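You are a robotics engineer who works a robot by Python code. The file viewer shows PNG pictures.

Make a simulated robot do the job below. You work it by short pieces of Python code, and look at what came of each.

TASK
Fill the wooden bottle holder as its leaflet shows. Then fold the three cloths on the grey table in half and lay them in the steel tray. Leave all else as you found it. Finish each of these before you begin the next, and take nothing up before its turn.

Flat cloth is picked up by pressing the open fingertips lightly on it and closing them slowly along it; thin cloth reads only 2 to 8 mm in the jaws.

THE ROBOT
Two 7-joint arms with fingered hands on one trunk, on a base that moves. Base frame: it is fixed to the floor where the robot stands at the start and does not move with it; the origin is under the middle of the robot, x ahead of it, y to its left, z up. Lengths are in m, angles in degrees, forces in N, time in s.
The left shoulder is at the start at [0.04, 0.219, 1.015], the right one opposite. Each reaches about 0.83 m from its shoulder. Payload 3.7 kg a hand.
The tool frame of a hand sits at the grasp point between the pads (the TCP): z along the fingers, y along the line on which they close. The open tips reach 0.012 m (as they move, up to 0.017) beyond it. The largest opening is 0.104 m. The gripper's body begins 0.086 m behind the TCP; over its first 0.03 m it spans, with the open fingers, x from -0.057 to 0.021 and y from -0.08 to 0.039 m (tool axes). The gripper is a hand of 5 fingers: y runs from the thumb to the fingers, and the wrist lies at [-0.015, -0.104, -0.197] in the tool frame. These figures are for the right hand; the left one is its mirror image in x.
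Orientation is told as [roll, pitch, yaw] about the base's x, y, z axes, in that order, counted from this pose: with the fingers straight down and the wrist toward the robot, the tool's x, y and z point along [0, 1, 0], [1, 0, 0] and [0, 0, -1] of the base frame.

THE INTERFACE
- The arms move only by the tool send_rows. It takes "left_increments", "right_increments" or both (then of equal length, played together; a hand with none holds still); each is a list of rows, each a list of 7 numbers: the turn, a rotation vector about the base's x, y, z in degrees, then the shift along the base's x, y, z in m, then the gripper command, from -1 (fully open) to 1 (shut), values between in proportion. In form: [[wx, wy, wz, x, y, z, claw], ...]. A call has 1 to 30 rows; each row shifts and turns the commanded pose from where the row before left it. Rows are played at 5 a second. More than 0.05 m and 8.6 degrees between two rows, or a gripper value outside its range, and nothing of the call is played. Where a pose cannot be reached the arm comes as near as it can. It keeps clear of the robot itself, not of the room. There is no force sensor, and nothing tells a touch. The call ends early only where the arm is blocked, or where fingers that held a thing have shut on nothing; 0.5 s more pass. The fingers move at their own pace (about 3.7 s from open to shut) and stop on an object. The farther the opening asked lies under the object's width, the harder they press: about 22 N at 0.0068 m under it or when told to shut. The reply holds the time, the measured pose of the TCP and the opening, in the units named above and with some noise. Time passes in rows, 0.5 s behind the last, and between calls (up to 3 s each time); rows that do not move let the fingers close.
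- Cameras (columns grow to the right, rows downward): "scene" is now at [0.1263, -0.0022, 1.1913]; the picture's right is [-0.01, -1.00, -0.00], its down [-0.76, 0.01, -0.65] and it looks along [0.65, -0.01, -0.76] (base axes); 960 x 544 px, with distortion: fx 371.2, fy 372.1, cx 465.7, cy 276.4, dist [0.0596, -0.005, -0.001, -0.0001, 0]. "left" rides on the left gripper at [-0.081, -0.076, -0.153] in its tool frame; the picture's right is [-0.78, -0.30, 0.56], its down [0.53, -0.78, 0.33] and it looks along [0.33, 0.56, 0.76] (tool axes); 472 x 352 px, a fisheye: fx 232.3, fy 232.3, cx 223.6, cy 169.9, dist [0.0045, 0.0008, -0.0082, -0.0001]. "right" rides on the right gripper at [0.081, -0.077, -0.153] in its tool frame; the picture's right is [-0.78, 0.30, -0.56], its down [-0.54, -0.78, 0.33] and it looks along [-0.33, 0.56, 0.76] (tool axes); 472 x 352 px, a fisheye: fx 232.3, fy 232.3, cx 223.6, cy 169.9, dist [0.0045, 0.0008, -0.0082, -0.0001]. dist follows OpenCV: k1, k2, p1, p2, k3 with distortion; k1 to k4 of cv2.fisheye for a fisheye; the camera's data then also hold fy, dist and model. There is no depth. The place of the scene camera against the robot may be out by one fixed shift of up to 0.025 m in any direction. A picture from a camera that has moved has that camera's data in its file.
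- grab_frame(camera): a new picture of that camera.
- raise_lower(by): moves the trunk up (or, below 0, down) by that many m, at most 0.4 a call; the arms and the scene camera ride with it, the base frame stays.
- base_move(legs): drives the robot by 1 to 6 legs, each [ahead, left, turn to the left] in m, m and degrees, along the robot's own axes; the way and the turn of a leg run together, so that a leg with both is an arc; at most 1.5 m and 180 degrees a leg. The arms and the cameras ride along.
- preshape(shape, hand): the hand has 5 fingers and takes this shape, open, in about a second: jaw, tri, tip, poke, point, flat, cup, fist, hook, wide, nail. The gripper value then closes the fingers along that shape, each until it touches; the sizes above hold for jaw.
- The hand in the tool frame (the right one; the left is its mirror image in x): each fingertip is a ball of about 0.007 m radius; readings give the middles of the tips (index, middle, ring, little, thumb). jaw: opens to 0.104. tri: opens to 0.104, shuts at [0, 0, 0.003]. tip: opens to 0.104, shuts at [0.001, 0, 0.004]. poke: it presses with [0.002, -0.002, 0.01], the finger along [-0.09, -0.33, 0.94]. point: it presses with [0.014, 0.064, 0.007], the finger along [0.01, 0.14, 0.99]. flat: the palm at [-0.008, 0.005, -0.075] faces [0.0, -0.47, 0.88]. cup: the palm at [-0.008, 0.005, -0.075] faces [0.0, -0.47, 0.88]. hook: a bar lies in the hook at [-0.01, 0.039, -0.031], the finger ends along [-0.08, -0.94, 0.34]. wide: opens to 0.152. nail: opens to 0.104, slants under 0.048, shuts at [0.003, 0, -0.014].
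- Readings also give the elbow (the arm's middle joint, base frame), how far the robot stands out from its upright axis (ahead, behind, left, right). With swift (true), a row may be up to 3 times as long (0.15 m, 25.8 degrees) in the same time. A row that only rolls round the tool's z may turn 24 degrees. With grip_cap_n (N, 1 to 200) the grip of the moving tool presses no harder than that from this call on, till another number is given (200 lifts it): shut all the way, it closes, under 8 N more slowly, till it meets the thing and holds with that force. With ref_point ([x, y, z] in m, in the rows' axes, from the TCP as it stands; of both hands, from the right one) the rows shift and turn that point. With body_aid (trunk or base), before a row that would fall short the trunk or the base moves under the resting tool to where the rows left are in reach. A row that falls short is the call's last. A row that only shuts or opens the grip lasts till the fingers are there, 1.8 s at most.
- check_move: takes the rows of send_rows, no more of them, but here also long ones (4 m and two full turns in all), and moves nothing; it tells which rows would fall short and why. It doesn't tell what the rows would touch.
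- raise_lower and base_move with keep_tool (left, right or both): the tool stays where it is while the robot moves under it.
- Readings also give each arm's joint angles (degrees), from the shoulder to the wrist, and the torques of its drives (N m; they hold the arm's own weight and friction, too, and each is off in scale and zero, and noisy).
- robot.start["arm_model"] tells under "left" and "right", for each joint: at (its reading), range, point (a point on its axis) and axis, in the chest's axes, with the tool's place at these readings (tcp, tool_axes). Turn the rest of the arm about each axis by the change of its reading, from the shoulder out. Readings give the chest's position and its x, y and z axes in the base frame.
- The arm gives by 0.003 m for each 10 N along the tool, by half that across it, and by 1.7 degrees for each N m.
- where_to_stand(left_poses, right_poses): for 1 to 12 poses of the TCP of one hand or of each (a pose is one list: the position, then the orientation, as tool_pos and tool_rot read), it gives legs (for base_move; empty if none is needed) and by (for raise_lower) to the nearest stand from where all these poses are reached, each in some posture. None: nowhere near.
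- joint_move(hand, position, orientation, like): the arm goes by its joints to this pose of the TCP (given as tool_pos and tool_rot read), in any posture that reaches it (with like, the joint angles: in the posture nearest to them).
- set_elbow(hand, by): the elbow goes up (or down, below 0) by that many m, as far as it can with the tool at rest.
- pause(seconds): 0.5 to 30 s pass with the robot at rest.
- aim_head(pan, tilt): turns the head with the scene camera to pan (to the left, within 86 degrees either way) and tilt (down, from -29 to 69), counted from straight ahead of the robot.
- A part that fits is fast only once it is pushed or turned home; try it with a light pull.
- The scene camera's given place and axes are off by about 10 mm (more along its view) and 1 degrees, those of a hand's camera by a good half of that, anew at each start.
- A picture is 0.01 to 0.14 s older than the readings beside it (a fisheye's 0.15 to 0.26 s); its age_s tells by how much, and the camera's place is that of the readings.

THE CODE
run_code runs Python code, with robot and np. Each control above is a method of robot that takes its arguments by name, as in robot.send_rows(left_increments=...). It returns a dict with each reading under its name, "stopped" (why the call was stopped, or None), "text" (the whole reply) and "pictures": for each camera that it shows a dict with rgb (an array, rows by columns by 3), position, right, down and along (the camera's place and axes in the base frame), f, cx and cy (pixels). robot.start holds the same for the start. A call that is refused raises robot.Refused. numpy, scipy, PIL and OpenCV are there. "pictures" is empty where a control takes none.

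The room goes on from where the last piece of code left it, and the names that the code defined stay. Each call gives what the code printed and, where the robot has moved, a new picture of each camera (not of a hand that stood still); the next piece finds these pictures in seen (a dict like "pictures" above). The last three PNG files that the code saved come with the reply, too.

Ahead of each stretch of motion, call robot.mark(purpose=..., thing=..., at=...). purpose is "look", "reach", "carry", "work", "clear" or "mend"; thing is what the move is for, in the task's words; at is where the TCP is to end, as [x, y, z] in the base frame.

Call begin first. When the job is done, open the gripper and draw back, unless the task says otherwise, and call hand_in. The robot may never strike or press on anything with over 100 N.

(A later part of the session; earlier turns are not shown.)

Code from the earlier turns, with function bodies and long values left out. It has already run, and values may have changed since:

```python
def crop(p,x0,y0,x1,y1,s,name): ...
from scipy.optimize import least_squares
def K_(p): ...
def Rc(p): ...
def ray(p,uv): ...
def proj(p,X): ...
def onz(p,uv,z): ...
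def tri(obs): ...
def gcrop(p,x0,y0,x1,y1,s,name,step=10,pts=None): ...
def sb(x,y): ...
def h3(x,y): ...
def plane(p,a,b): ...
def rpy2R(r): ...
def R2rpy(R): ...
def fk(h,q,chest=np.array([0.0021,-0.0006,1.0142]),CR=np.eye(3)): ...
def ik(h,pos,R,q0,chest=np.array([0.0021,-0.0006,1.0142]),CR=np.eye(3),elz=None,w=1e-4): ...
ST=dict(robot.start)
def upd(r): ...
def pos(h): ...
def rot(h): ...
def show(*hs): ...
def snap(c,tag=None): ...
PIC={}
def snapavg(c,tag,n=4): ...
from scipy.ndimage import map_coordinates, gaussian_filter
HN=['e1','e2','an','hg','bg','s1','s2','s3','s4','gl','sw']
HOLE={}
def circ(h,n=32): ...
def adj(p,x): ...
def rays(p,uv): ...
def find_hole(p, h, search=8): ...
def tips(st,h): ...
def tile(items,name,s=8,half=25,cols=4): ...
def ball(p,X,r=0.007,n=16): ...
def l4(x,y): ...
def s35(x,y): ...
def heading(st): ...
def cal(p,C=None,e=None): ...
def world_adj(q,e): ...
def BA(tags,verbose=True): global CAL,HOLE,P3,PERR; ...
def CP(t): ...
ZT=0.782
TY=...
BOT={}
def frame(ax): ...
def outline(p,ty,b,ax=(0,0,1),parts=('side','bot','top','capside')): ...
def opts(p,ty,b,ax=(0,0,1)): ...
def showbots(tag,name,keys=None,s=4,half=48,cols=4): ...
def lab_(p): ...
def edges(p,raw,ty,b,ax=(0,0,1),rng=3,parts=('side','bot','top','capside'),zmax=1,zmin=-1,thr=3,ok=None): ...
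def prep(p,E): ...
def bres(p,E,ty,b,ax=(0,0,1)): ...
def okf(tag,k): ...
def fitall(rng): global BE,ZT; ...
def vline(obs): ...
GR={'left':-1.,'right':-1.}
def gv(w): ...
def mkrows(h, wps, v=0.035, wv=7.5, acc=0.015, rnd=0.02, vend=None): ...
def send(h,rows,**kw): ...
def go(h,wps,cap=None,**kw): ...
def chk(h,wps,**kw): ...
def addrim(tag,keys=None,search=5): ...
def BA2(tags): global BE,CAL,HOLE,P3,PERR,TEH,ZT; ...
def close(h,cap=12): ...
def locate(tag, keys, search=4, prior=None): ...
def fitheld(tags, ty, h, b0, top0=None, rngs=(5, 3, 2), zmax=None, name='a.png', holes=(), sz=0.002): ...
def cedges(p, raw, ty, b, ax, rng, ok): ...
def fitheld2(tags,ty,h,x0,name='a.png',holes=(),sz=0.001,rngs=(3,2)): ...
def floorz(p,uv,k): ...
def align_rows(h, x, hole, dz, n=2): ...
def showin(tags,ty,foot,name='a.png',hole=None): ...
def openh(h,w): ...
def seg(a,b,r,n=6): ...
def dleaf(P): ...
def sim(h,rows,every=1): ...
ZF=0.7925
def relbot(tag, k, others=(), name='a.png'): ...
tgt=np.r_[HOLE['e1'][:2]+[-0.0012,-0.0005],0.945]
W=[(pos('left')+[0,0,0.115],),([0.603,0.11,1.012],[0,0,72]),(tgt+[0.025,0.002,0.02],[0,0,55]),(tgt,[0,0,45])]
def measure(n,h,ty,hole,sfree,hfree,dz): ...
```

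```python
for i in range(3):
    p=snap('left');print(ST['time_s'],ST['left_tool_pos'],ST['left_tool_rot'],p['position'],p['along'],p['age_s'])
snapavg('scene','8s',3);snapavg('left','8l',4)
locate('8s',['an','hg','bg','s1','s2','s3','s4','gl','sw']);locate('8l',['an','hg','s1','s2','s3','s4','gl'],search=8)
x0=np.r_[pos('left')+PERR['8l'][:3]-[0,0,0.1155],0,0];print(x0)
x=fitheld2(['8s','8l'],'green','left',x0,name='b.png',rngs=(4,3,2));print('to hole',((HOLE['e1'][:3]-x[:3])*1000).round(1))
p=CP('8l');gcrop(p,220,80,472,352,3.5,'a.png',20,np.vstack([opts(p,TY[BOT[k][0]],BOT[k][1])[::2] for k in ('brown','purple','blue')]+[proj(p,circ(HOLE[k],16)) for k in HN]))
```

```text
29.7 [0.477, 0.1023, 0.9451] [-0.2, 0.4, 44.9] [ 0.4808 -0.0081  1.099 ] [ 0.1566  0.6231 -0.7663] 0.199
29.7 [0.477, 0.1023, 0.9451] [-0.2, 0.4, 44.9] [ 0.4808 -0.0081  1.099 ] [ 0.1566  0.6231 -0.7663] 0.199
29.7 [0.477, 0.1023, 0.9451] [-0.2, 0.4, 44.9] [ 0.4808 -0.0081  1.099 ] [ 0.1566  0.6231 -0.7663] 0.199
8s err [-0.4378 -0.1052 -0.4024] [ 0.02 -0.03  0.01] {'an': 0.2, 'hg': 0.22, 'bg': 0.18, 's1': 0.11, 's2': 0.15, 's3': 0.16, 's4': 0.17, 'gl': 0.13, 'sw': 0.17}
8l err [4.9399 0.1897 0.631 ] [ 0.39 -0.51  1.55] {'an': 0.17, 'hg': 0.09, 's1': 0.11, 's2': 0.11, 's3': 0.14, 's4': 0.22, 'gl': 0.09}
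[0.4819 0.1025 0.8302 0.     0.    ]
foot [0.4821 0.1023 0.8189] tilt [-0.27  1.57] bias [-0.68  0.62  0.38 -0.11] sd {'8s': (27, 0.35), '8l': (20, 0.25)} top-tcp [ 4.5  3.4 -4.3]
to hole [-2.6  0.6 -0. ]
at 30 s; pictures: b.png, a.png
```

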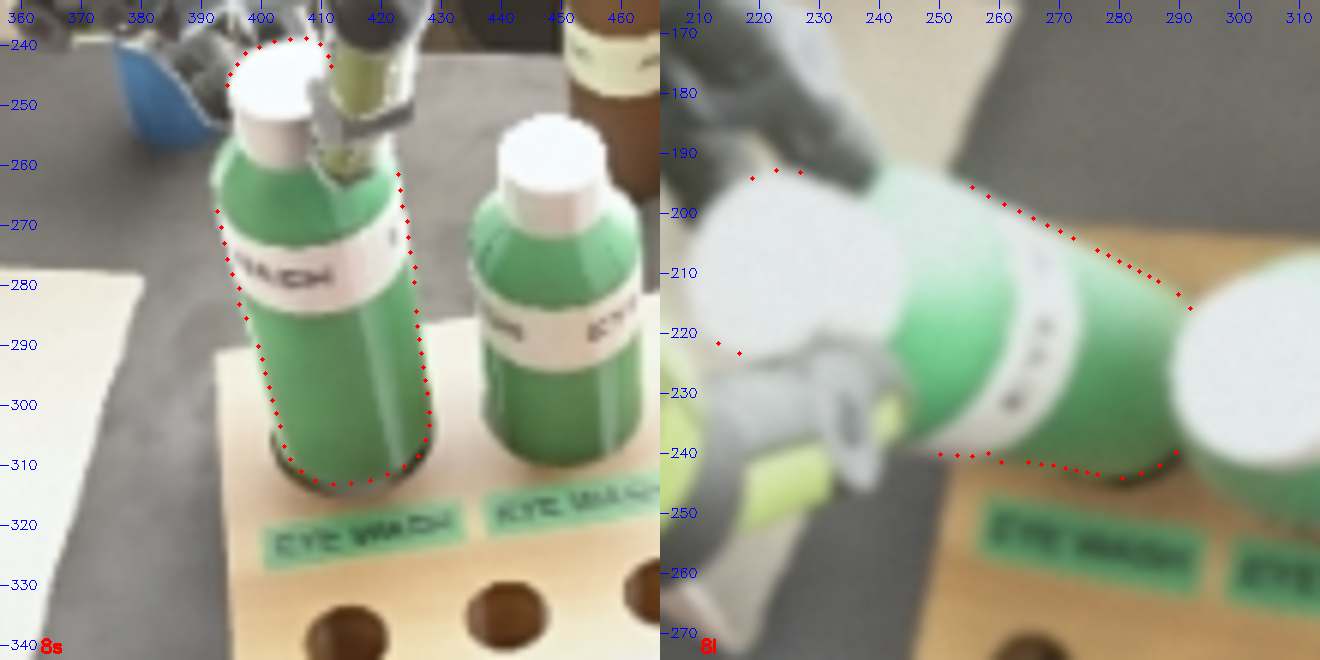

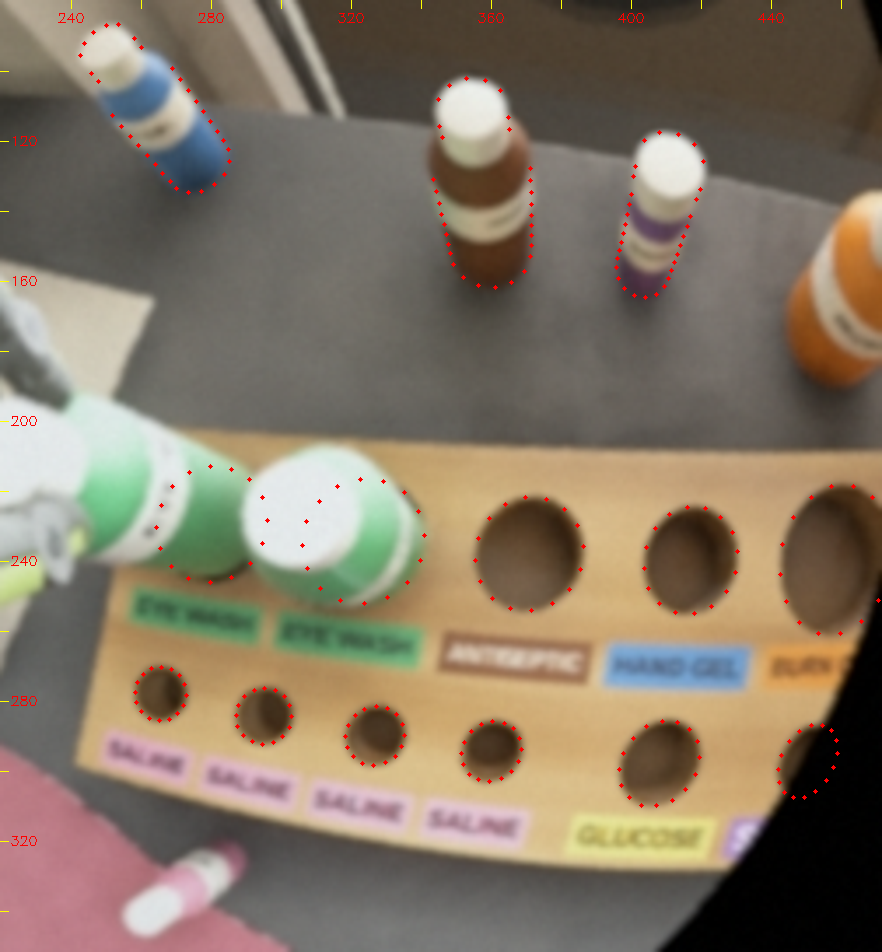

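```python
upd(robot.pause(seconds=0.5));show('left')
def snapavg(c,tag,n=2):
    ps=[snap(c) for _ in range(n)]
    p=dict(ps[-1]);p['rgb']=np.mean([q['rgb'].astype(float) for q in ps],0).round().astype(np.uint8);PIC[tag]=p;return p
def measure(n,h,ty,hole,sfree,hfree,dz,first=False):
    snapavg('scene',n+'s',3);snapavg(h,n+h[0],3)
    locate(n+'s',sfree);locate(n+h[0],hfree,search=6)
    x0=np.r_[pos(h)+TEH[h]-[0,0,dz],0,0]
    if first:
        x=fitheld([n+'s',n+h[0]],ty,h,x0[:3],holes=[hole]);x[2]=x0[2];x0=x
    x=fitheld2([n+'s',n+h[0]],ty,h,x0,name='b.png',rngs=(4,3,2));print('to hole',((HOLE[hole][:3]-x[:3])*1000).round(1));return x
x=measure('8','left','green','e1',['an','hg','bg','s1','s2','s3','s4','gl','sw'],['an','hg','s1','s2','s3','s4','gl'],0.1155)
```

```text
left pos [0.4773, 0.102, 0.9452] rot [-0.1, 0.5, 45.0] w 0.0173 q [113.7, 20.0, -113.6, 107.4, 78.3, -92.3, 129.4] el [0.322, 0.3111, 1.2389]
t 30.2 base [0.0011, 0.0007, -0.6] chest [0.0027, -0.001, 1.1235]
8s err [-0.4091 -0.0389 -0.3908] [ 0.02 -0.03  0.  ] {'an': 0.2, 'hg': 0.2, 'bg': 0.2, 's1': 0.11, 's2': 0.19, 's3': 0.15, 's4': 0.15, 'gl': 0.12, 'sw': 0.17}
8l err [ 0.4961  0.0363 -2.4114] [ 0.44 -0.04  0.36] {'an': 0.17, 'hg': 0.12, 's1': 0.1, 's2': 0.11, 's3': 0.12, 's4': 0.13, 'gl': 0.18}
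foot [0.4779 0.1005 0.8258] tilt [-0.43  1.71] bias [-0.89  0.3  -0.06 -0.02] sd {'8s': (27, 0.7), '8l': (20, 0.83)} top-tcp [-0.3  2.2  2.5]
to hole [ 1.6  2.4 -6.9]
at 30 s; pictures: scene, b.png
```

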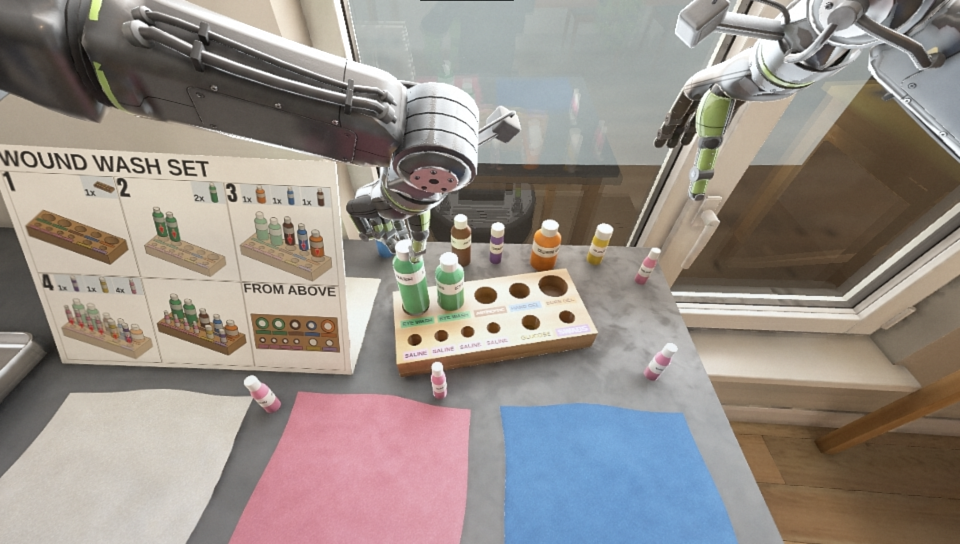

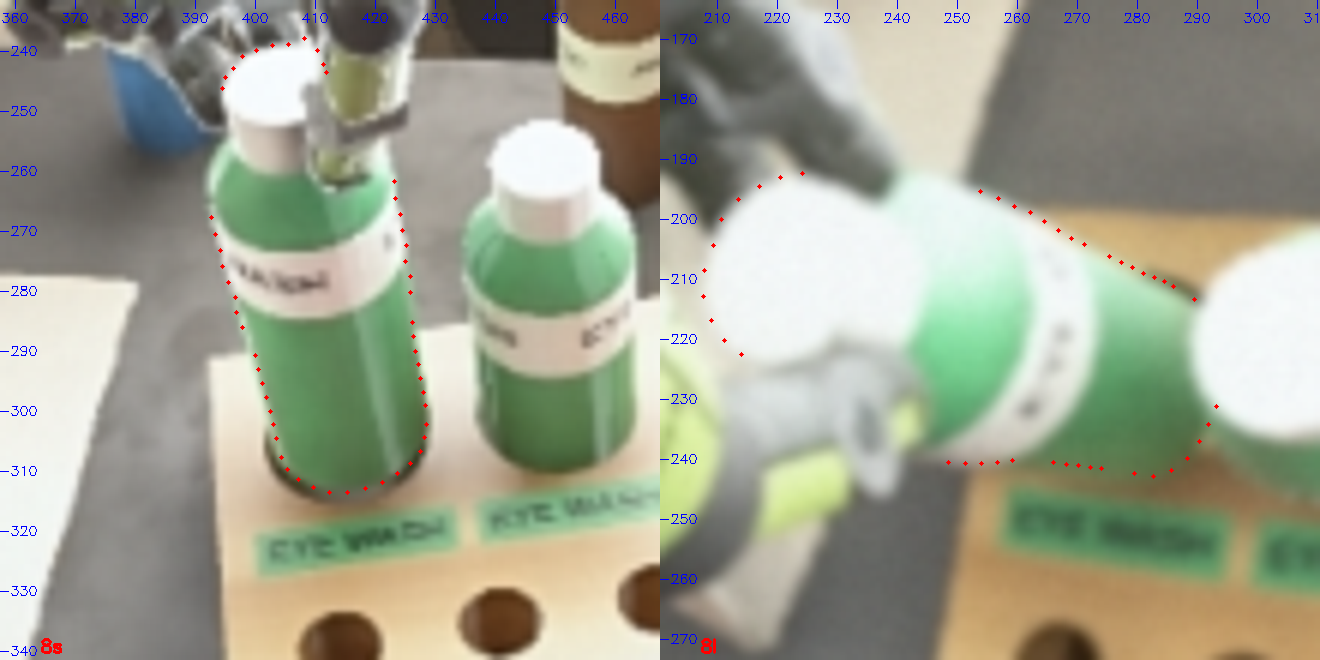

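```python
def fl(rows): return [[float(v) for v in r] for r in rows]
def enter(h,x,hole,depth=0.008):
    rows=align_rows(h,x,hole,0.002);d=x[2]-0.002-(HOLE[hole][2]-depth)
    rows+=[[0,0,0,0,0,-d*f,GR[h]] for f in(.2,.3,.3,.2)]+[[0,0,0,0,0,0,GR[h]]]
    z0=pos(h)[2];send(h,fl(rows));show(h);print('sank',z0-pos(h)[2],'asked',d+0.002,ST[h+'_joint torques']);return x[2]-d-0.002
x[2]=0.827
zf=enter('left',x,'e1')
snapavg('scene','9s',2);snapavg('left','9l',2)
locate('9s',['an','hg','bg','s1','s2','s3','s4','gl','sw']);locate('9l',['an','hg','s1','s2','s3','s4','gl'])
showin(['9s','9l'],'green',np.r_[HOLE['e1'][:2],zf])
```

```text
left pos [0.4804, 0.1015, 0.9293] rot [1.3, -0.7, 45.0] w 0.0173 q [111.9, 18.2, -114.9, 105.9, 76.9, -92.6, 129.8] el [0.328, 0.301, 1.2308]
t 31.6 base [0.0011, 0.0007, -0.6] chest [0.0028, -0.0011, 1.1235]
sank 0.015900000000000025 asked 0.016060502928785803 [16.32, 0.43, 5.44, -1.83, -0.56, -0.33, 0.09]
9s err [-0.4302 -0.0731 -0.4398] [ 0.   -0.02  0.  ] {'an': 0.19, 'hg': 0.18, 'bg': 0.2, 's1': 0.14, 's2': 0.21, 's3': 0.16, 's4': 0.17, 'gl': 0.14, 'sw': 0.15}
9l err [ 0.7521  0.0291 -0.8851] [ 0.47 -0.03  0.35] {'an': 0.14, 'hg': 0.1, 's1': 0.11, 's2': 0.1, 's3': 0.09, 's4': 0.07, 'gl': 0.1}
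at 32 s; pictures: scene, left, a.png
```

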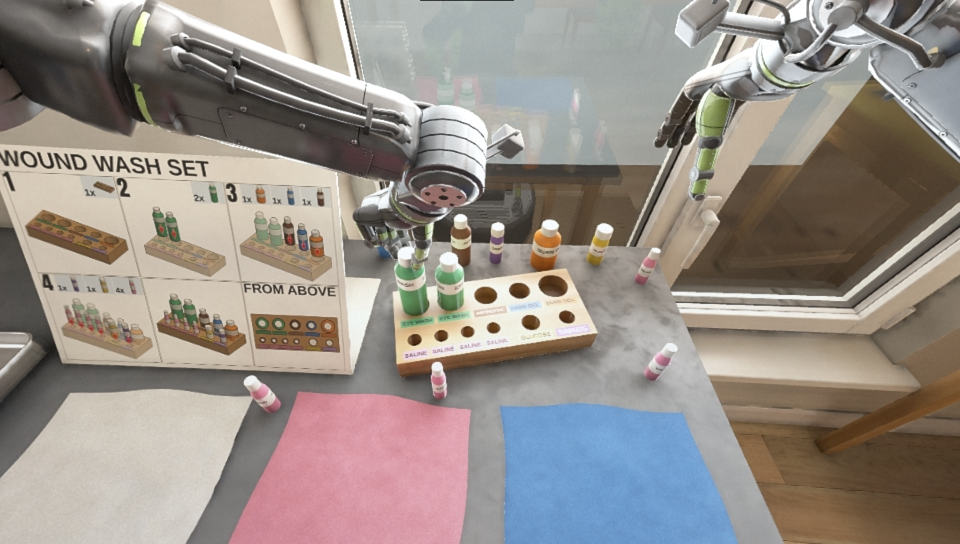

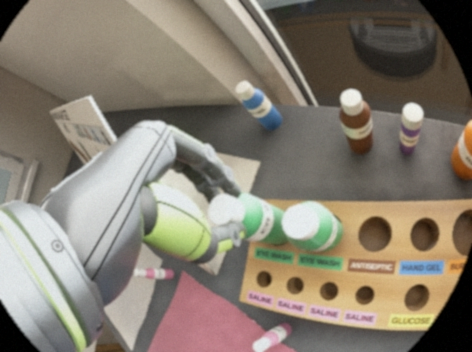

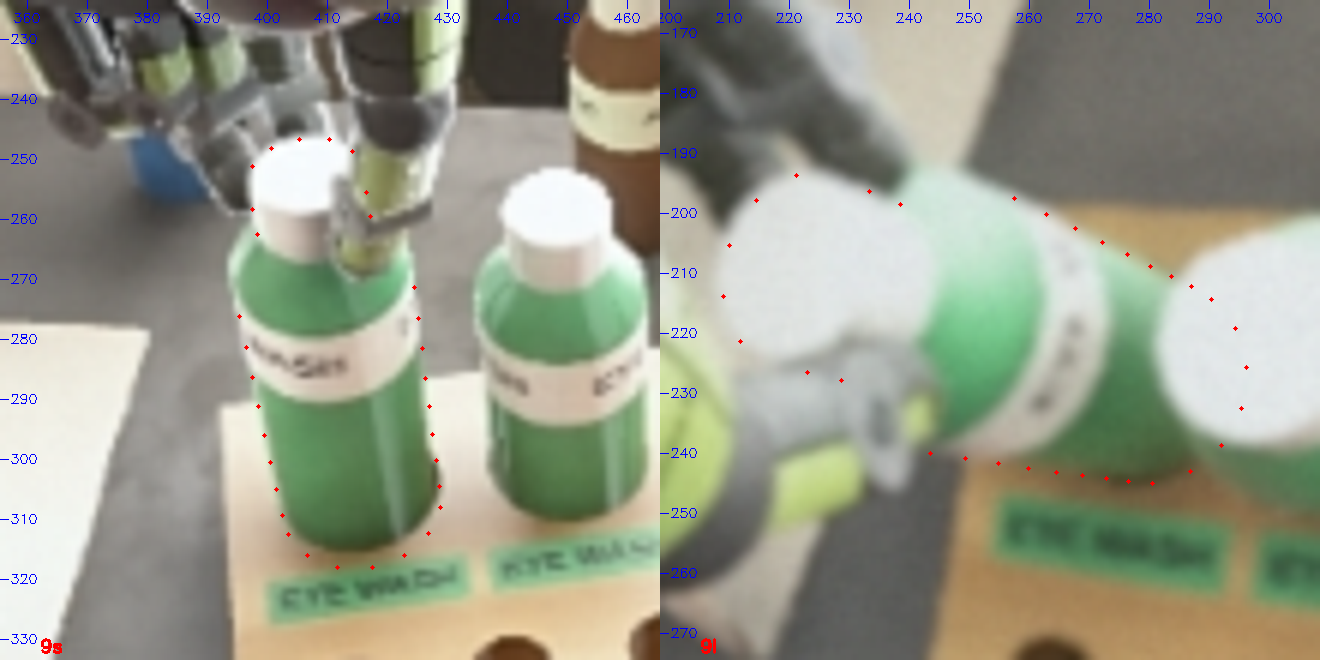

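```python
def seat(h,zf,w,thing,up=0.035):
    d=zf-ZF;z0=pos(h)[2]
    send(h,fl([[0,0,0,0,0,-d*f,GR[h]] for f in(.4,.4,.2)]));print('sank',z0-pos(h)[2],'asked',d,ST[h+'_joint torques'])
    robot.mark(purpose='clear',thing=thing,at=[float(v) for v in pos(h)+[0,0,up]])
    z1=pos(h)[2];openh(h,w);print('after release',pos(h)[2]-z1,ST[h+'_grip_width'])
def go(h,wps,cap=None,still=0,**kw):
    rows=mkrows(h,wps,**kw);rows+=[[0,0,0,0,0,0,rows[-1][6]]]*still
    r=send(h,rows,**({'grip_cap_n':cap} if cap else {}))
    e=pos(h)-np.array(wps[-1][0])
    if np.linalg.norm(e)>0.004: print('OFF',e,r['text'][:400])
    return r
seat('left',zf,0.046,'green eye wash bottle')
W=[(pos('left')+[0,0,0.035],),([0.60,0.11,0.945],[0,0,65]),([0.6378,0.1845,0.905],[0,0,70],0.046)]
sim('left',mkrows('left',W)+[[0,0,0,0,0,-0.032,0]],2)
robot.mark(purpose='reach',thing='blue hand gel bottle',at=[0.638,0.1845,0.874])
go('left',W,vend=0.008);show('left')
robot.mark(purpose='reach',thing='orange burn gel bottle',at=[0.621,-0.117,0.866])
upd(robot.preshape(shape='tri',hand='right'))
W=[([0.612,-0.125,0.93],[0,0,0],0.056),([0.6205,-0.1172,0.893],[0,0,0],0.052)]
sim('right',mkrows('right',W)+[[0,0,0,0,0,-0.028,0]],3)
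go('right',W,vend=0.008,still=1);show('right');print(ST['right_fingertips'])
snapavg('scene','10s');snapavg('right','10r');snapavg('left','10l')
bo=relbot('10r','orange',['purple','brown']);bb=relbot('10l','blue',name='b.png')
```

```text
sank 0.01860000000000006 asked 0.018439497071214173 [17.04, -0.13, 5.44, -1.57, -0.57, -0.45, -0.06]
after release 0.00010000000000010001 0.0459
0 [0.48  0.102 0.925] q [ 111.   18. -115.  105.   76.  -92.  130.] el [0.33 0.3  1.23] err 0.000 hand 0.028 arm 0.151 maxx 0.530
2 [0.52  0.104 0.946] q [ 111.   16. -114.   94.   79.  -94.  126.] el [0.33 0.29 1.23] err 0.000 hand 0.018 arm 0.140 maxx 0.566
4 [0.585 0.109 0.945] q [ 107.    9. -114.   71.   81.  -95.  121.] el [0.35 0.25 1.21] err 0.000 hand 0.036 arm 0.115 maxx 0.649
6 [0.621 0.151 0.923] q [ 102.    9. -116.   59.   80.  -92.  116.] el [0.35 0.25 1.18] err 0.000 hand 0.049 arm 0.075 maxx 0.695
8 [0.638 0.184 0.905] q [ 100.   10. -118.   54.   79.  -89.  113.] el [0.35 0.25 1.17] err 0.000 hand 0.053 arm 0.046 maxx 0.717
9 [0.638 0.184 0.873] q [  96.    9. -119.   53.   78.  -87.  115.] el [0.36 0.25 1.15] err 0.000 hand 0.058 arm 0.024 maxx 0.717
left pos [0.6382, 0.1842, 0.9043] rot [0.1, -0.2, 70.3] w 0.0459 q [99.5, 10.2, -116.8, 54.5, 78.1, -89.8, 114.0] el [0.3521, 0.258, 1.168]
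t 36.7 base [0.0011, 0.0007, -0.6] chest [0.0034, -0.0011, 1.1245]
0 [ 0.555 -0.232  1.021] q [  78.   46.  -55.  100. -121.   91. -137.] el [ 0.27 -0.44  1.09] err 0.000 hand 0.338 arm 0.427 maxx 0.613
3 [ 0.588 -0.17   0.968] q [  75.   36.  -61.   94. -130.   87. -132.] el [ 0.3  -0.39  1.07] err 0.000 hand 0.256 arm 0.345 maxx 0.646
6 [ 0.618 -0.12   0.906] q [  71.   27.  -65.   84. -137.   80. -129.] el [ 0.32 -0.35  1.04] err 0.000 hand 0.192 arm 0.279 maxx 0.676
8 [ 0.62  -0.117  0.865] q [  68.   26.  -67.   82. -140.   75. -129.] el [ 0.32 -0.34  1.02] err 0.000 hand 0.188 arm 0.271 maxx 0.679
right pos [0.6191, -0.1168, 0.8939] rot [-0.1, 0.1, 0.2] w 0.0516 q [71.4, 26.8, -66.9, 83.9, -137.3, 78.4, -128.6] el [0.3188, -0.346, 1.0391]
t 40.6 base [0.0011, 0.0007, -0.6] chest [0.0037, -0.0005, 1.1245]
[[0.0088, 0.0331, 0.0033], [-0.0093, 0.0332, 0.0037], [-0.025, -0.0075, -0.0554], [-0.0369, -0.0077, -0.0621], [-0.0001, -0.0343, 0.0033]]
orange [ 0.6174 -0.1152  0.7803] vs map [-3.1  1.1 -0.1] med 0.16
purple [ 0.6215 -0.0266  0.7795] vs map [-2.8  0.7 -0.9] med 0.21
brown [0.6172 0.0383 0.7799] vs map [-3.   0.5 -0.5] med 0.25
blue [0.6387 0.1848 0.7799] vs map [ 0.4  0.3 -0.5] med 0.14
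at 41 s; pictures: scene, right, left, a.png, b.png
```

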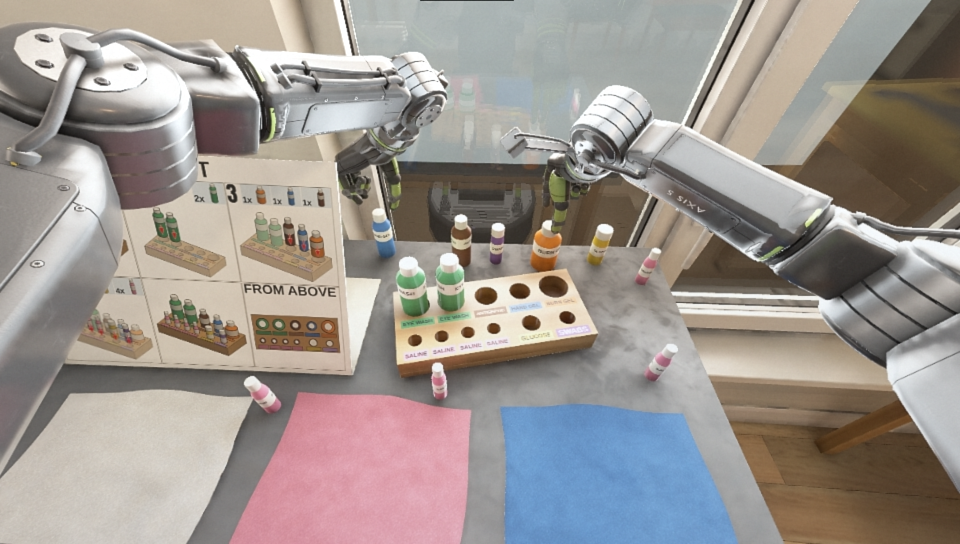

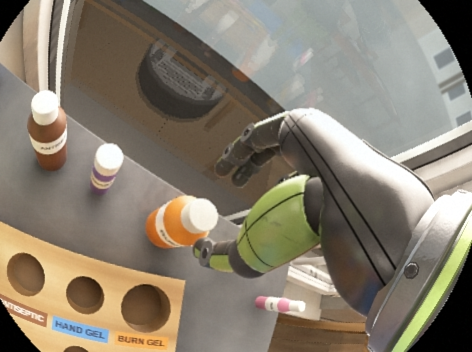

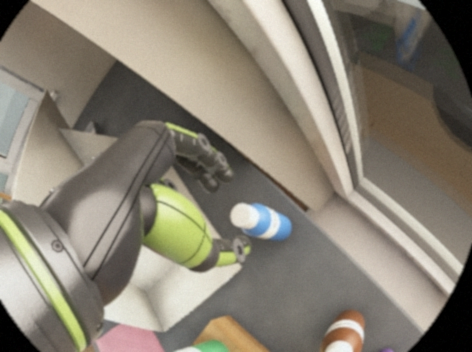

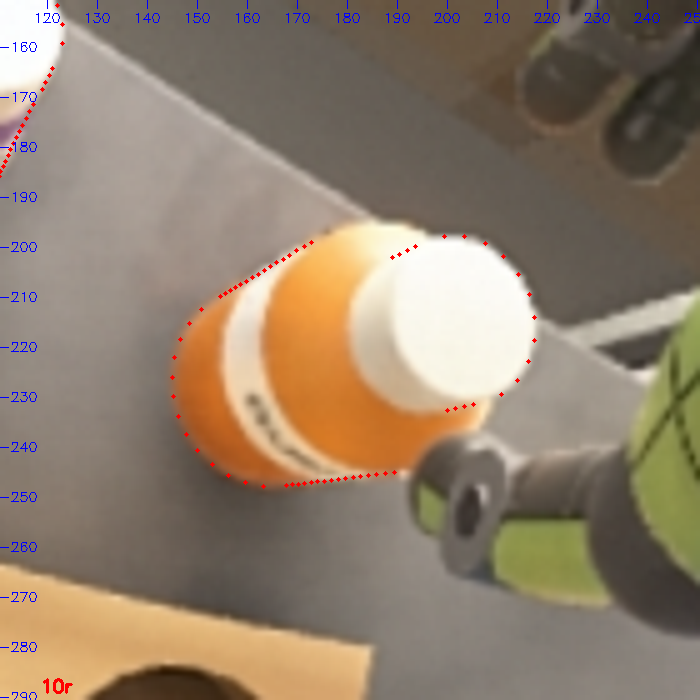

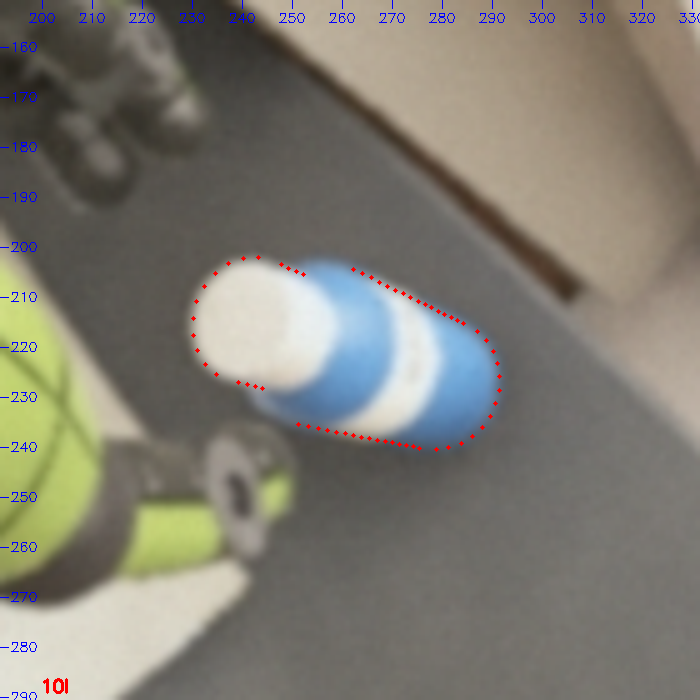

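```python
def pick(h,k,b,yaw,w,cap=12,dtop=0.0055):
    T=TY[BOT[k][0]];R=rpy2R([0,0,yaw]);z=ZT+T[4]-dtop-TEH[h][2]
    P=np.r_[b[:2],z]-R[:,1]*0.001
    go(h,[(P,[0,0,yaw],w)],acc=0.008);close(h,cap);show(h)
    return T[4]-dtop+(pos(h)[2]-z),pos(h)[:2]-b[:2]
TEH['right'][:2]=[0.0025,-0.0005]
dz,oxy=pick('right','orange',bo,0,0.052)
robot.mark(purpose='carry',thing='orange burn gel bottle',at=[0.526,-0.1195,0.877])
tgt=np.r_[HOLE['bg'][:2]+oxy,0.827+dz]-TEH['right']
go('right',[(pos('right')+[0,0,0.056],),(tgt+[0.012,0,0.008],),(tgt,)],vend=0.008,still=1);show('right')
x=measure('11','right','orange','bg',['an','hg','s1','s2','s3','s4','gl','sw'],['an','hg','s3','s4','gl','sw'],dz)
```

```text
grip 0.0213 [[ 0.0096  0.0154  0.0038]
 [-0.0093  0.0168  0.0035]
 [ 0.0011 -0.0184  0.0028]]
right pos [0.6172, -0.115, 0.8647] rot [-0.1, -0.2, -0.3] w 0.0213 q [68.0, 26.6, -67.3, 83.9, -140.6, 76.3, -127.0] el [0.314, -0.345, 1.022]
t 44.2 base [0.0011, 0.0007, -0.6] chest [0.0038, -0.0005, 1.124]
right pos [0.5254, -0.1196, 0.9124] rot [0.0, -0.3, -0.3] w 0.0213 q [68.3, 35.3, -65.2, 109.2, -137.8, 90.7, -116.9] el [0.2929, -0.3881, 1.0329]
t 46.2 base [0.0011, 0.0007, -0.6] chest [0.0036, -0.0006, 1.1239]
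11s err [ 0.0096 -0.107  -0.3731] [0.01 0.01 0.  ] {'an': 0.16, 'hg': 0.17, 's1': 0.16, 's2': 0.17, 's3': 0.19, 's4': 0.16, 'gl': 0.18, 'sw': 0.14}
11r err [ 1.9889 -0.4695  2.4401] [0.07 0.11 0.02] {'an': 0.14, 'hg': 0.12, 's3': 0.1, 's4': 0.13, 'gl': 0.1, 'sw': 0.12}
foot [ 0.5269 -0.1176  0.8224] tilt [ 3.15 -3.9 ] bias [-0.94  0.97 -0.07  0.14] sd {'11s': (27, 0.97), '11r': (25, 0.41)} top-tcp [ 6.6 -4.3  2.2]
to hole [ 2.1 -2.4 -3.4]
at 46 s; pictures: scene, right, b.png
```

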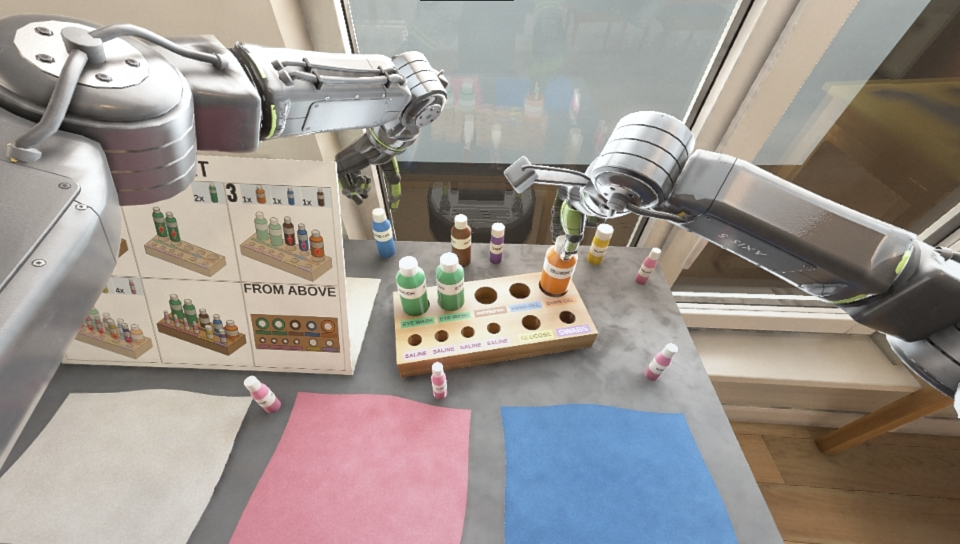

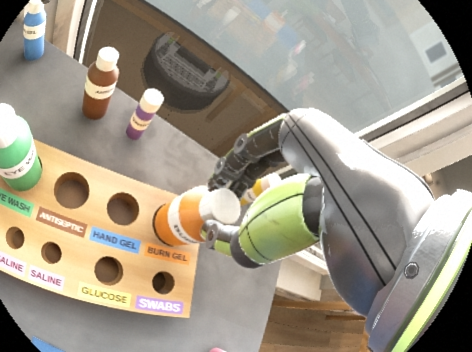

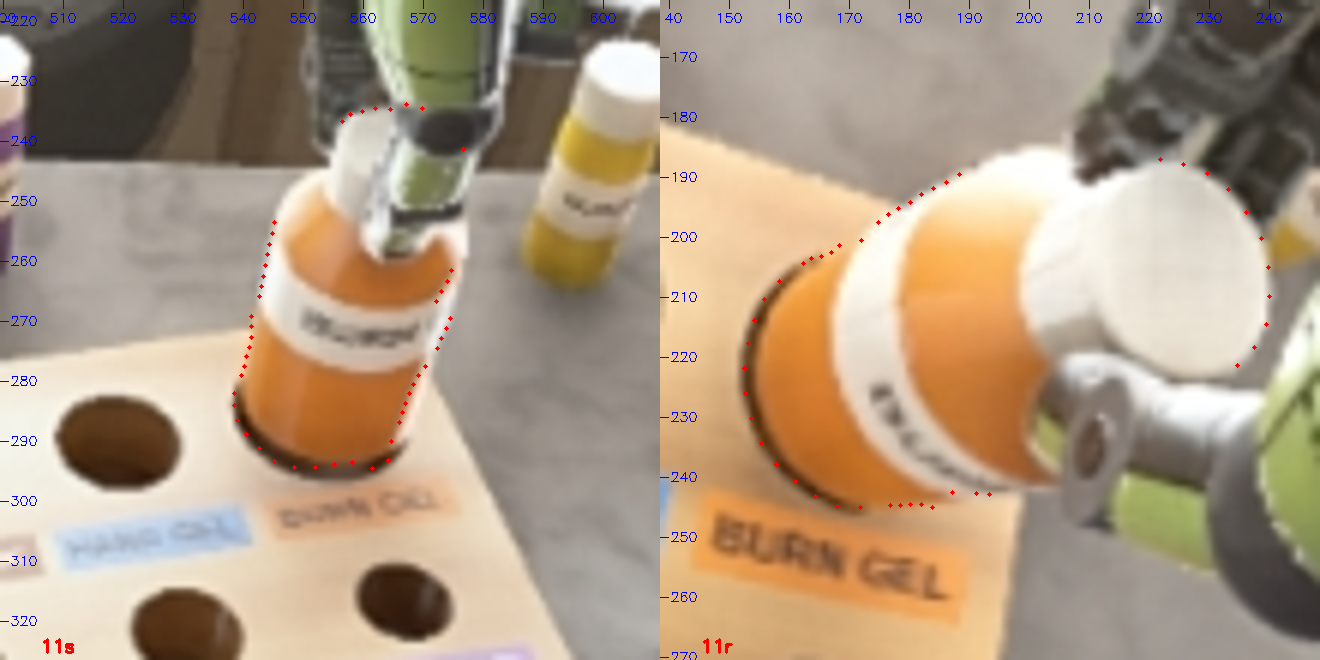

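```python
def edges2(p,raw,ty,b,ax,rng,parts,ok):
    O=outline(p,ty,b,ax,parts);L=lab_(raw);axn=frame(ax)[2]
    X=np.array([o[1] for o in O]);U=proj(p,X);tv=np.array([axn if o[0] in('side','capside') else np.cross(axn,o[2]) for o in O])
    T=proj(p,X+1e-4*tv)-U;T/=np.linalg.norm(T,axis=1)[:,None];N=np.stack([T[:,1],-T[:,0]],1)
    N*=np.sign(((proj(p,X+1e-4*np.array([o[2] for o in O]))-U)*N).sum(1))[:,None]
    S=lambda P:np.stack([map_coordinates(L[...,i],[P[...,1],P[...,0]],order=1,mode='nearest') for i in range(3)],-1)
    t=np.arange(-rng,rng+.01,0.25);out=[]
    for i,o in enumerate(O):
        if not ok(o,U[i]):continue
        P=U[i]+t[:,None]*N[i]
        G=np.linalg.norm(sum(S(P+.5*N[i]+s*T[i])-S(P-.5*N[i]+s*T[i]) for s in(-.7,0,.7))/3,axis=1)
        pk=[j for j in range(1,len(t)-1) if G[j]>=G[j-1] and G[j]>=G[j+1] and G[j]>max(2.5,0.3*G.max())]
        if not pk:continue
        j=pk[0] if (o[0]=='bot' or o[3]<0.008) else min(pk,key=lambda j:abs(t[j])-G[j]/G.max())
        w=np.clip(G-0.75*G[j],0,None)*(abs(t-t[j])<0.8);out.append((o[0],U[i]+N[i]*(w@t)/w.sum()))
    return out
def fit3(tags,ty,h,x0,hole=None,name='b.png',rngs=(3.5,2.5,2),dR=0.0006,ch=0.0008,mask=None):
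    T=list(TY[ty]);T[0]-=dR;Q={t:CP(t) for t in tags};x=np.r_[x0,np.zeros(len(tags))];z0=x0[2];top0=x0[:2]+x0[3:5]*T[4]
    for rg in rngs:
        E={}
        for t in tags:
            hand=PIC[t]['cam']!='scene';tp=proj(Q[t],tips(PIC[t]['st'],h)[[4,0,1]]);ax=np.r_[x[3:5],1]
            ok=(lambda o,u:np.linalg.norm(u-tp[0])>(17 if hand else 8) and (mask is None or mask(t,o,u)))
            e=edges2(Q[t],PIC[t],T,x[:3],ax,rg,('side','bot','top') if hand else('side','bot'),ok)
            if e:E[t]=prep(Q[t],e)
        def rs(x,i,t):
            r=bres(Q[t],E[t],T,x[:3],np.r_[x[3:5],1]);k=E[t][0]
            return np.where(k=='bot',(r+ch*0.5-x[5+i])*0.6,np.where(k=='side',r-x[5+i],r))
        f=lambda x:np.concatenate([rs(x,i,t)/0.0004 for i,t in enumerate(tags) if t in E]+[[(x[2]-z0)/0.0004],x[3:5]/0.04,x[5:]/0.0004,(x[:2]+x[3:5]*T[4]-top0)/0.002])
        x=least_squares(f,x,x_scale=1e-3,loss='soft_l1').x
    ax=np.r_[x[3:5],1];print('foot',x[:3],'tilt',np.degrees(x[3:5]).round(2),'bias',(x[5:]*1000).round(2),'med',{t:(len(E[t][0]),round(float(np.median(abs(rs(x,i,t))))*1000,2)) for i,t in enumerate(tags) if t in E},'top-tcp',((x[:3]+ax*T[4]-pos(h))*1000).round(1))
    if hole: print('to hole',((HOLE[hole][:3]-x[:3])*1000).round(1))
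    it=[];half=40 if T[4]<0.1 else 45
    for t in tags:
        c=proj(Q[t],x[:3]+ax*T[4]*(0.35 if PIC[t]['cam']=='scene' else 0.55));it.append((Q[t],c,opts(Q[t],T,x[:3],ax)[::2],t+' model'))
    for t in tags:
        c=proj(Q[t],x[:3]+ax*T[4]*(0.35 if PIC[t]['cam']=='scene' else 0.55));it.append((Q[t],c,E[t][2],t+' edges'))
    tile(it,name,6,half,len(tags));return x[:5]
x0=np.r_[pos('right')+PERR['11r'][:3]-np.r_[oxy,dz],0,0];print(x0)
x=fit3(['11s','11r'],'orange','right',x0,'bg')
```

```text
[ 0.5276 -0.1203  0.8284  0.      0.    ]
foot [ 0.527  -0.1186  0.8274] tilt [ 0.61 -0.6 ] bias [-0.56  0.16] med {'11s': (45, 0.35), '11r': (49, 0.27)} top-tcp [2.5 0.  7.2]
to hole [ 2.  -1.4 -8.5]
at 46 s; pictures: b.png
```

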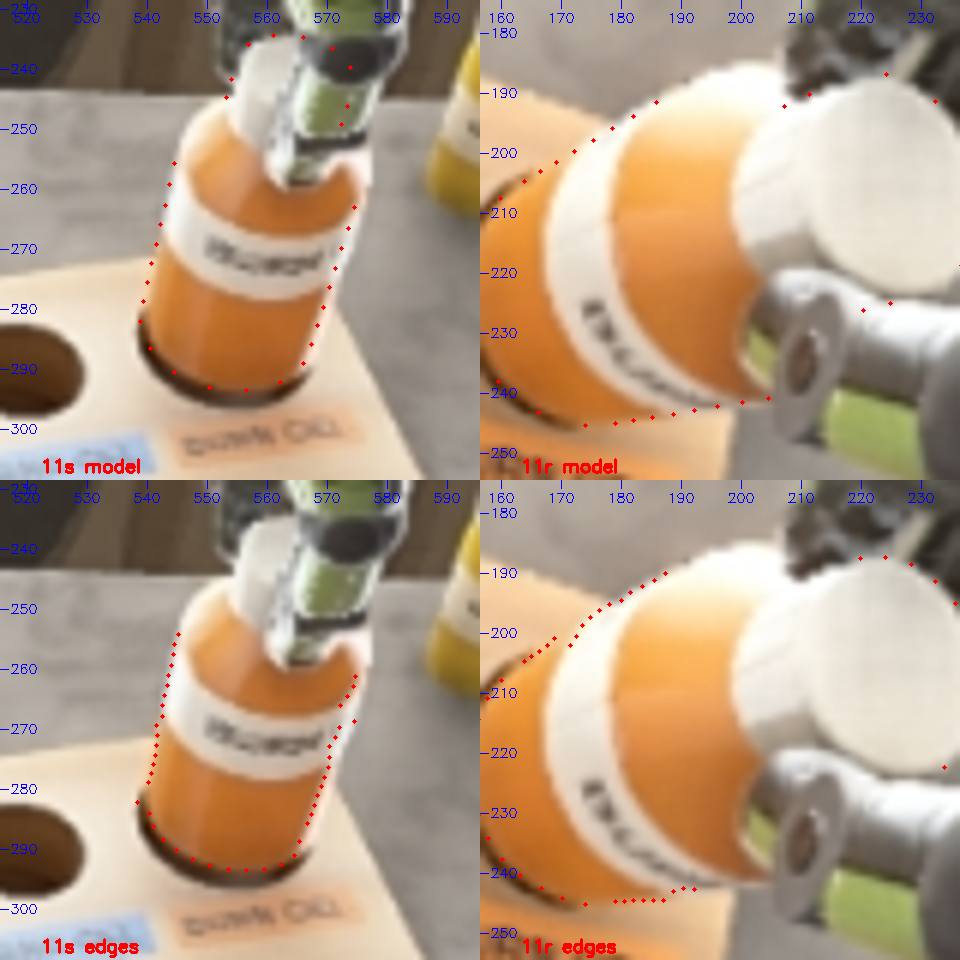

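```python
x=np.r_[0.5277,-0.1195,0.8278,np.radians([0.3,-0.2])]
zf=enter('right',x,'bg')
snapavg('scene','12s',2);snapavg('right','12r',2)
locate('12s',['an','hg','s1','s2','s3','s4','gl','sw']);locate('12r',['an','hg','s3','s4','gl','sw'])
showin(['12s','12r'],'orange',np.r_[HOLE['bg'][:2],zf])
```

```text
right pos [0.5267, -0.1193, 0.8956] rot [0.0, -0.2, -0.3] w 0.0194 q [66.7, 35.5, -66.3, 108.7, -139.4, 88.7, -116.6] el [0.2899, -0.3881, 1.0249]
t 47.7 base [0.0011, 0.0007, -0.6] chest [0.0036, -0.0006, 1.1239]
sank 0.016800000000000037 asked 0.016860502928785825 [14.98, 1.12, 6.93, 1.1, -0.88, -0.63, 0.28]
12s err [ 0.0471 -0.1248 -0.3632] [0.01 0.01 0.  ] {'an': 0.17, 'hg': 0.16, 's1': 0.15, 's2': 0.17, 's3': 0.21, 's4': 0.17, 'gl': 0.16, 'sw': 0.14}
12r err [ 1.6154 -0.8279  3.275 ] [-0.01  0.05  0.06] {'an': 0.12, 'hg': 0.11, 's4': 0.11, 'gl': 0.09, 'sw': 0.11}
at 48 s; pictures: scene, right, a.png
```

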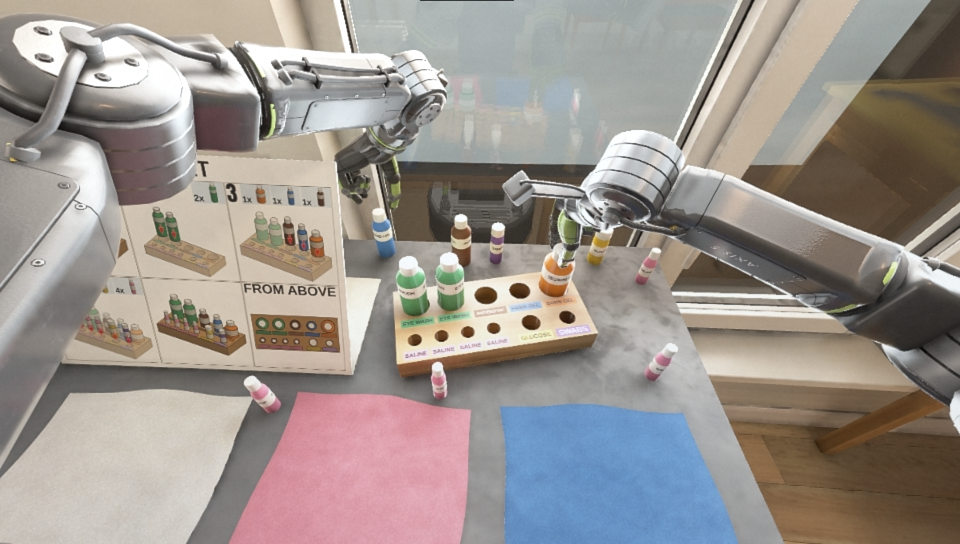

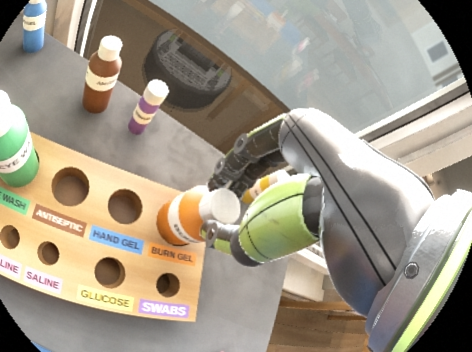

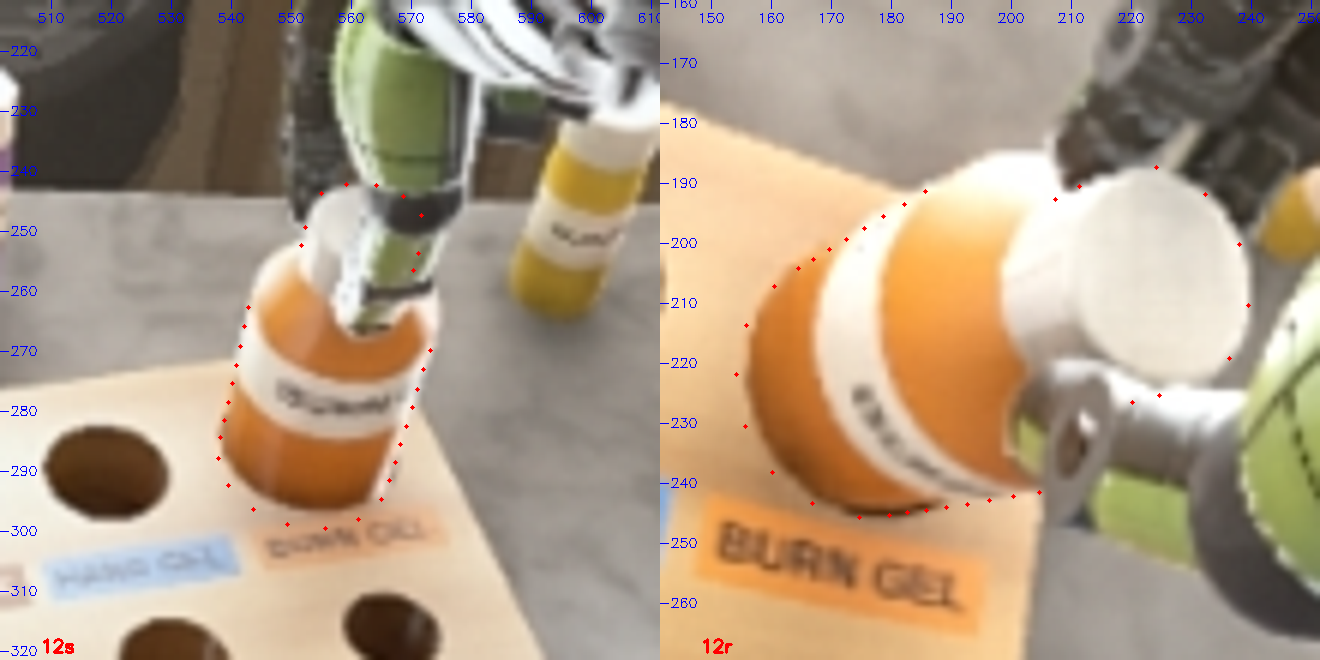

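```python
seat('right',zf,0.048,'orange burn gel bottle')
robot.mark(purpose='clear',thing='orange burn gel bottle',at=[0.53,-0.29,0.94])
go('right',[(pos('right')+[0,0,0.04],),([0.53,-0.29,0.94],[0,0,0],0.046)]);show('right')
robot.mark(purpose='reach',thing='blue hand gel bottle',at=[0.638,0.184,0.874])
dz,oxy=pick('left','blue',bb,70,0.046,dtop=0.005)
tgt=np.r_[HOLE['hg'][:2]+oxy,0.827+dz]-TEH['left']
W=[(pos('left')+[0,0,0.06],),([0.575,0.09,0.96],[0,0,58]),([0.555,0.0,0.955],[0,0,45]),(tgt+[0.008,0.004,0.012],[0,0,30]),(tgt,)]
sim('left',mkrows('left',W,vend=0.008),2)
```

```text
sank 0.01749999999999996 asked 0.018439497071214173 [13.89, 1.26, 6.6, 1.08, -0.61, -0.37, 0.22]
after release -0.0013999999999999568 0.0486
right pos [0.5296, -0.29, 0.94] rot [0.0, -0.3, 0.2] w 0.0464 q [66.2, 60.0, -56.7, 108.1, -123.0, 77.5, -137.2] el [0.2032, -0.4851, 1.065]
t 52.9 base [0.0011, 0.0007, -0.6] chest [0.003, -0.0012, 1.1241]
grip 0.0127 [[-0.0086  0.012   0.0039]
 [ 0.009   0.0129  0.0046]
 [ 0.0003 -0.016   0.0022]]
left pos [0.6379, 0.1837, 0.8738] rot [0.0, 0.2, 70.2] w 0.0127 q [97.0, 9.6, -118.7, 53.7, 78.1, -86.8, 115.5] el [0.3551, 0.255, 1.1539]
t 55.9 base [0.0011, 0.0007, -0.6] chest [0.0031, -0.0013, 1.1241]
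0 [0.638 0.184 0.888] q [  98.    9. -118.   53.   79.  -88.  114.] el [0.35 0.25 1.16] err 0.000 hand 0.056 arm 0.035 maxx 0.717
2 [0.629 0.17  0.937] q [ 104.   10. -117.   58.   80.  -92.  114.] el [0.35 0.26 1.19] err 0.000 hand 0.047 arm 0.077 maxx 0.705
4 [0.592 0.116 0.953] q [ 107.    9. -115.   70.   81.  -94.  118.] el [0.35 0.25 1.21] err 0.000 hand 0.036 arm 0.115 maxx 0.654
6 [0.567 0.056 0.958] q [ 108.    5. -113.   74.   81.  -94.  119.] el [0.34 0.23 1.22] err 0.000 hand 0.069 arm 0.149 maxx 0.613
8 [ 0.55  -0.008  0.951] q [ 108.   -1. -111.   74.   80.  -91.  116.] el [0.34 0.19 1.21] err 0.000 hand 0.128 arm 0.174 maxx 0.601
10 [ 0.527 -0.052  0.934] q [ 107.   -4. -111.   78.   77.  -87.  114.] el [0.34 0.18 1.21] err 0.000 hand 0.170 arm 0.180 maxx 0.582
12 [ 0.515 -0.064  0.92 ] q [ 106.   -6. -111.   79.   76.  -86.  116.] el [0.34 0.17 1.2 ] err 0.000 hand 0.182 arm 0.176 maxx 0.571
at 56 s; pictures: scene, right, left
```

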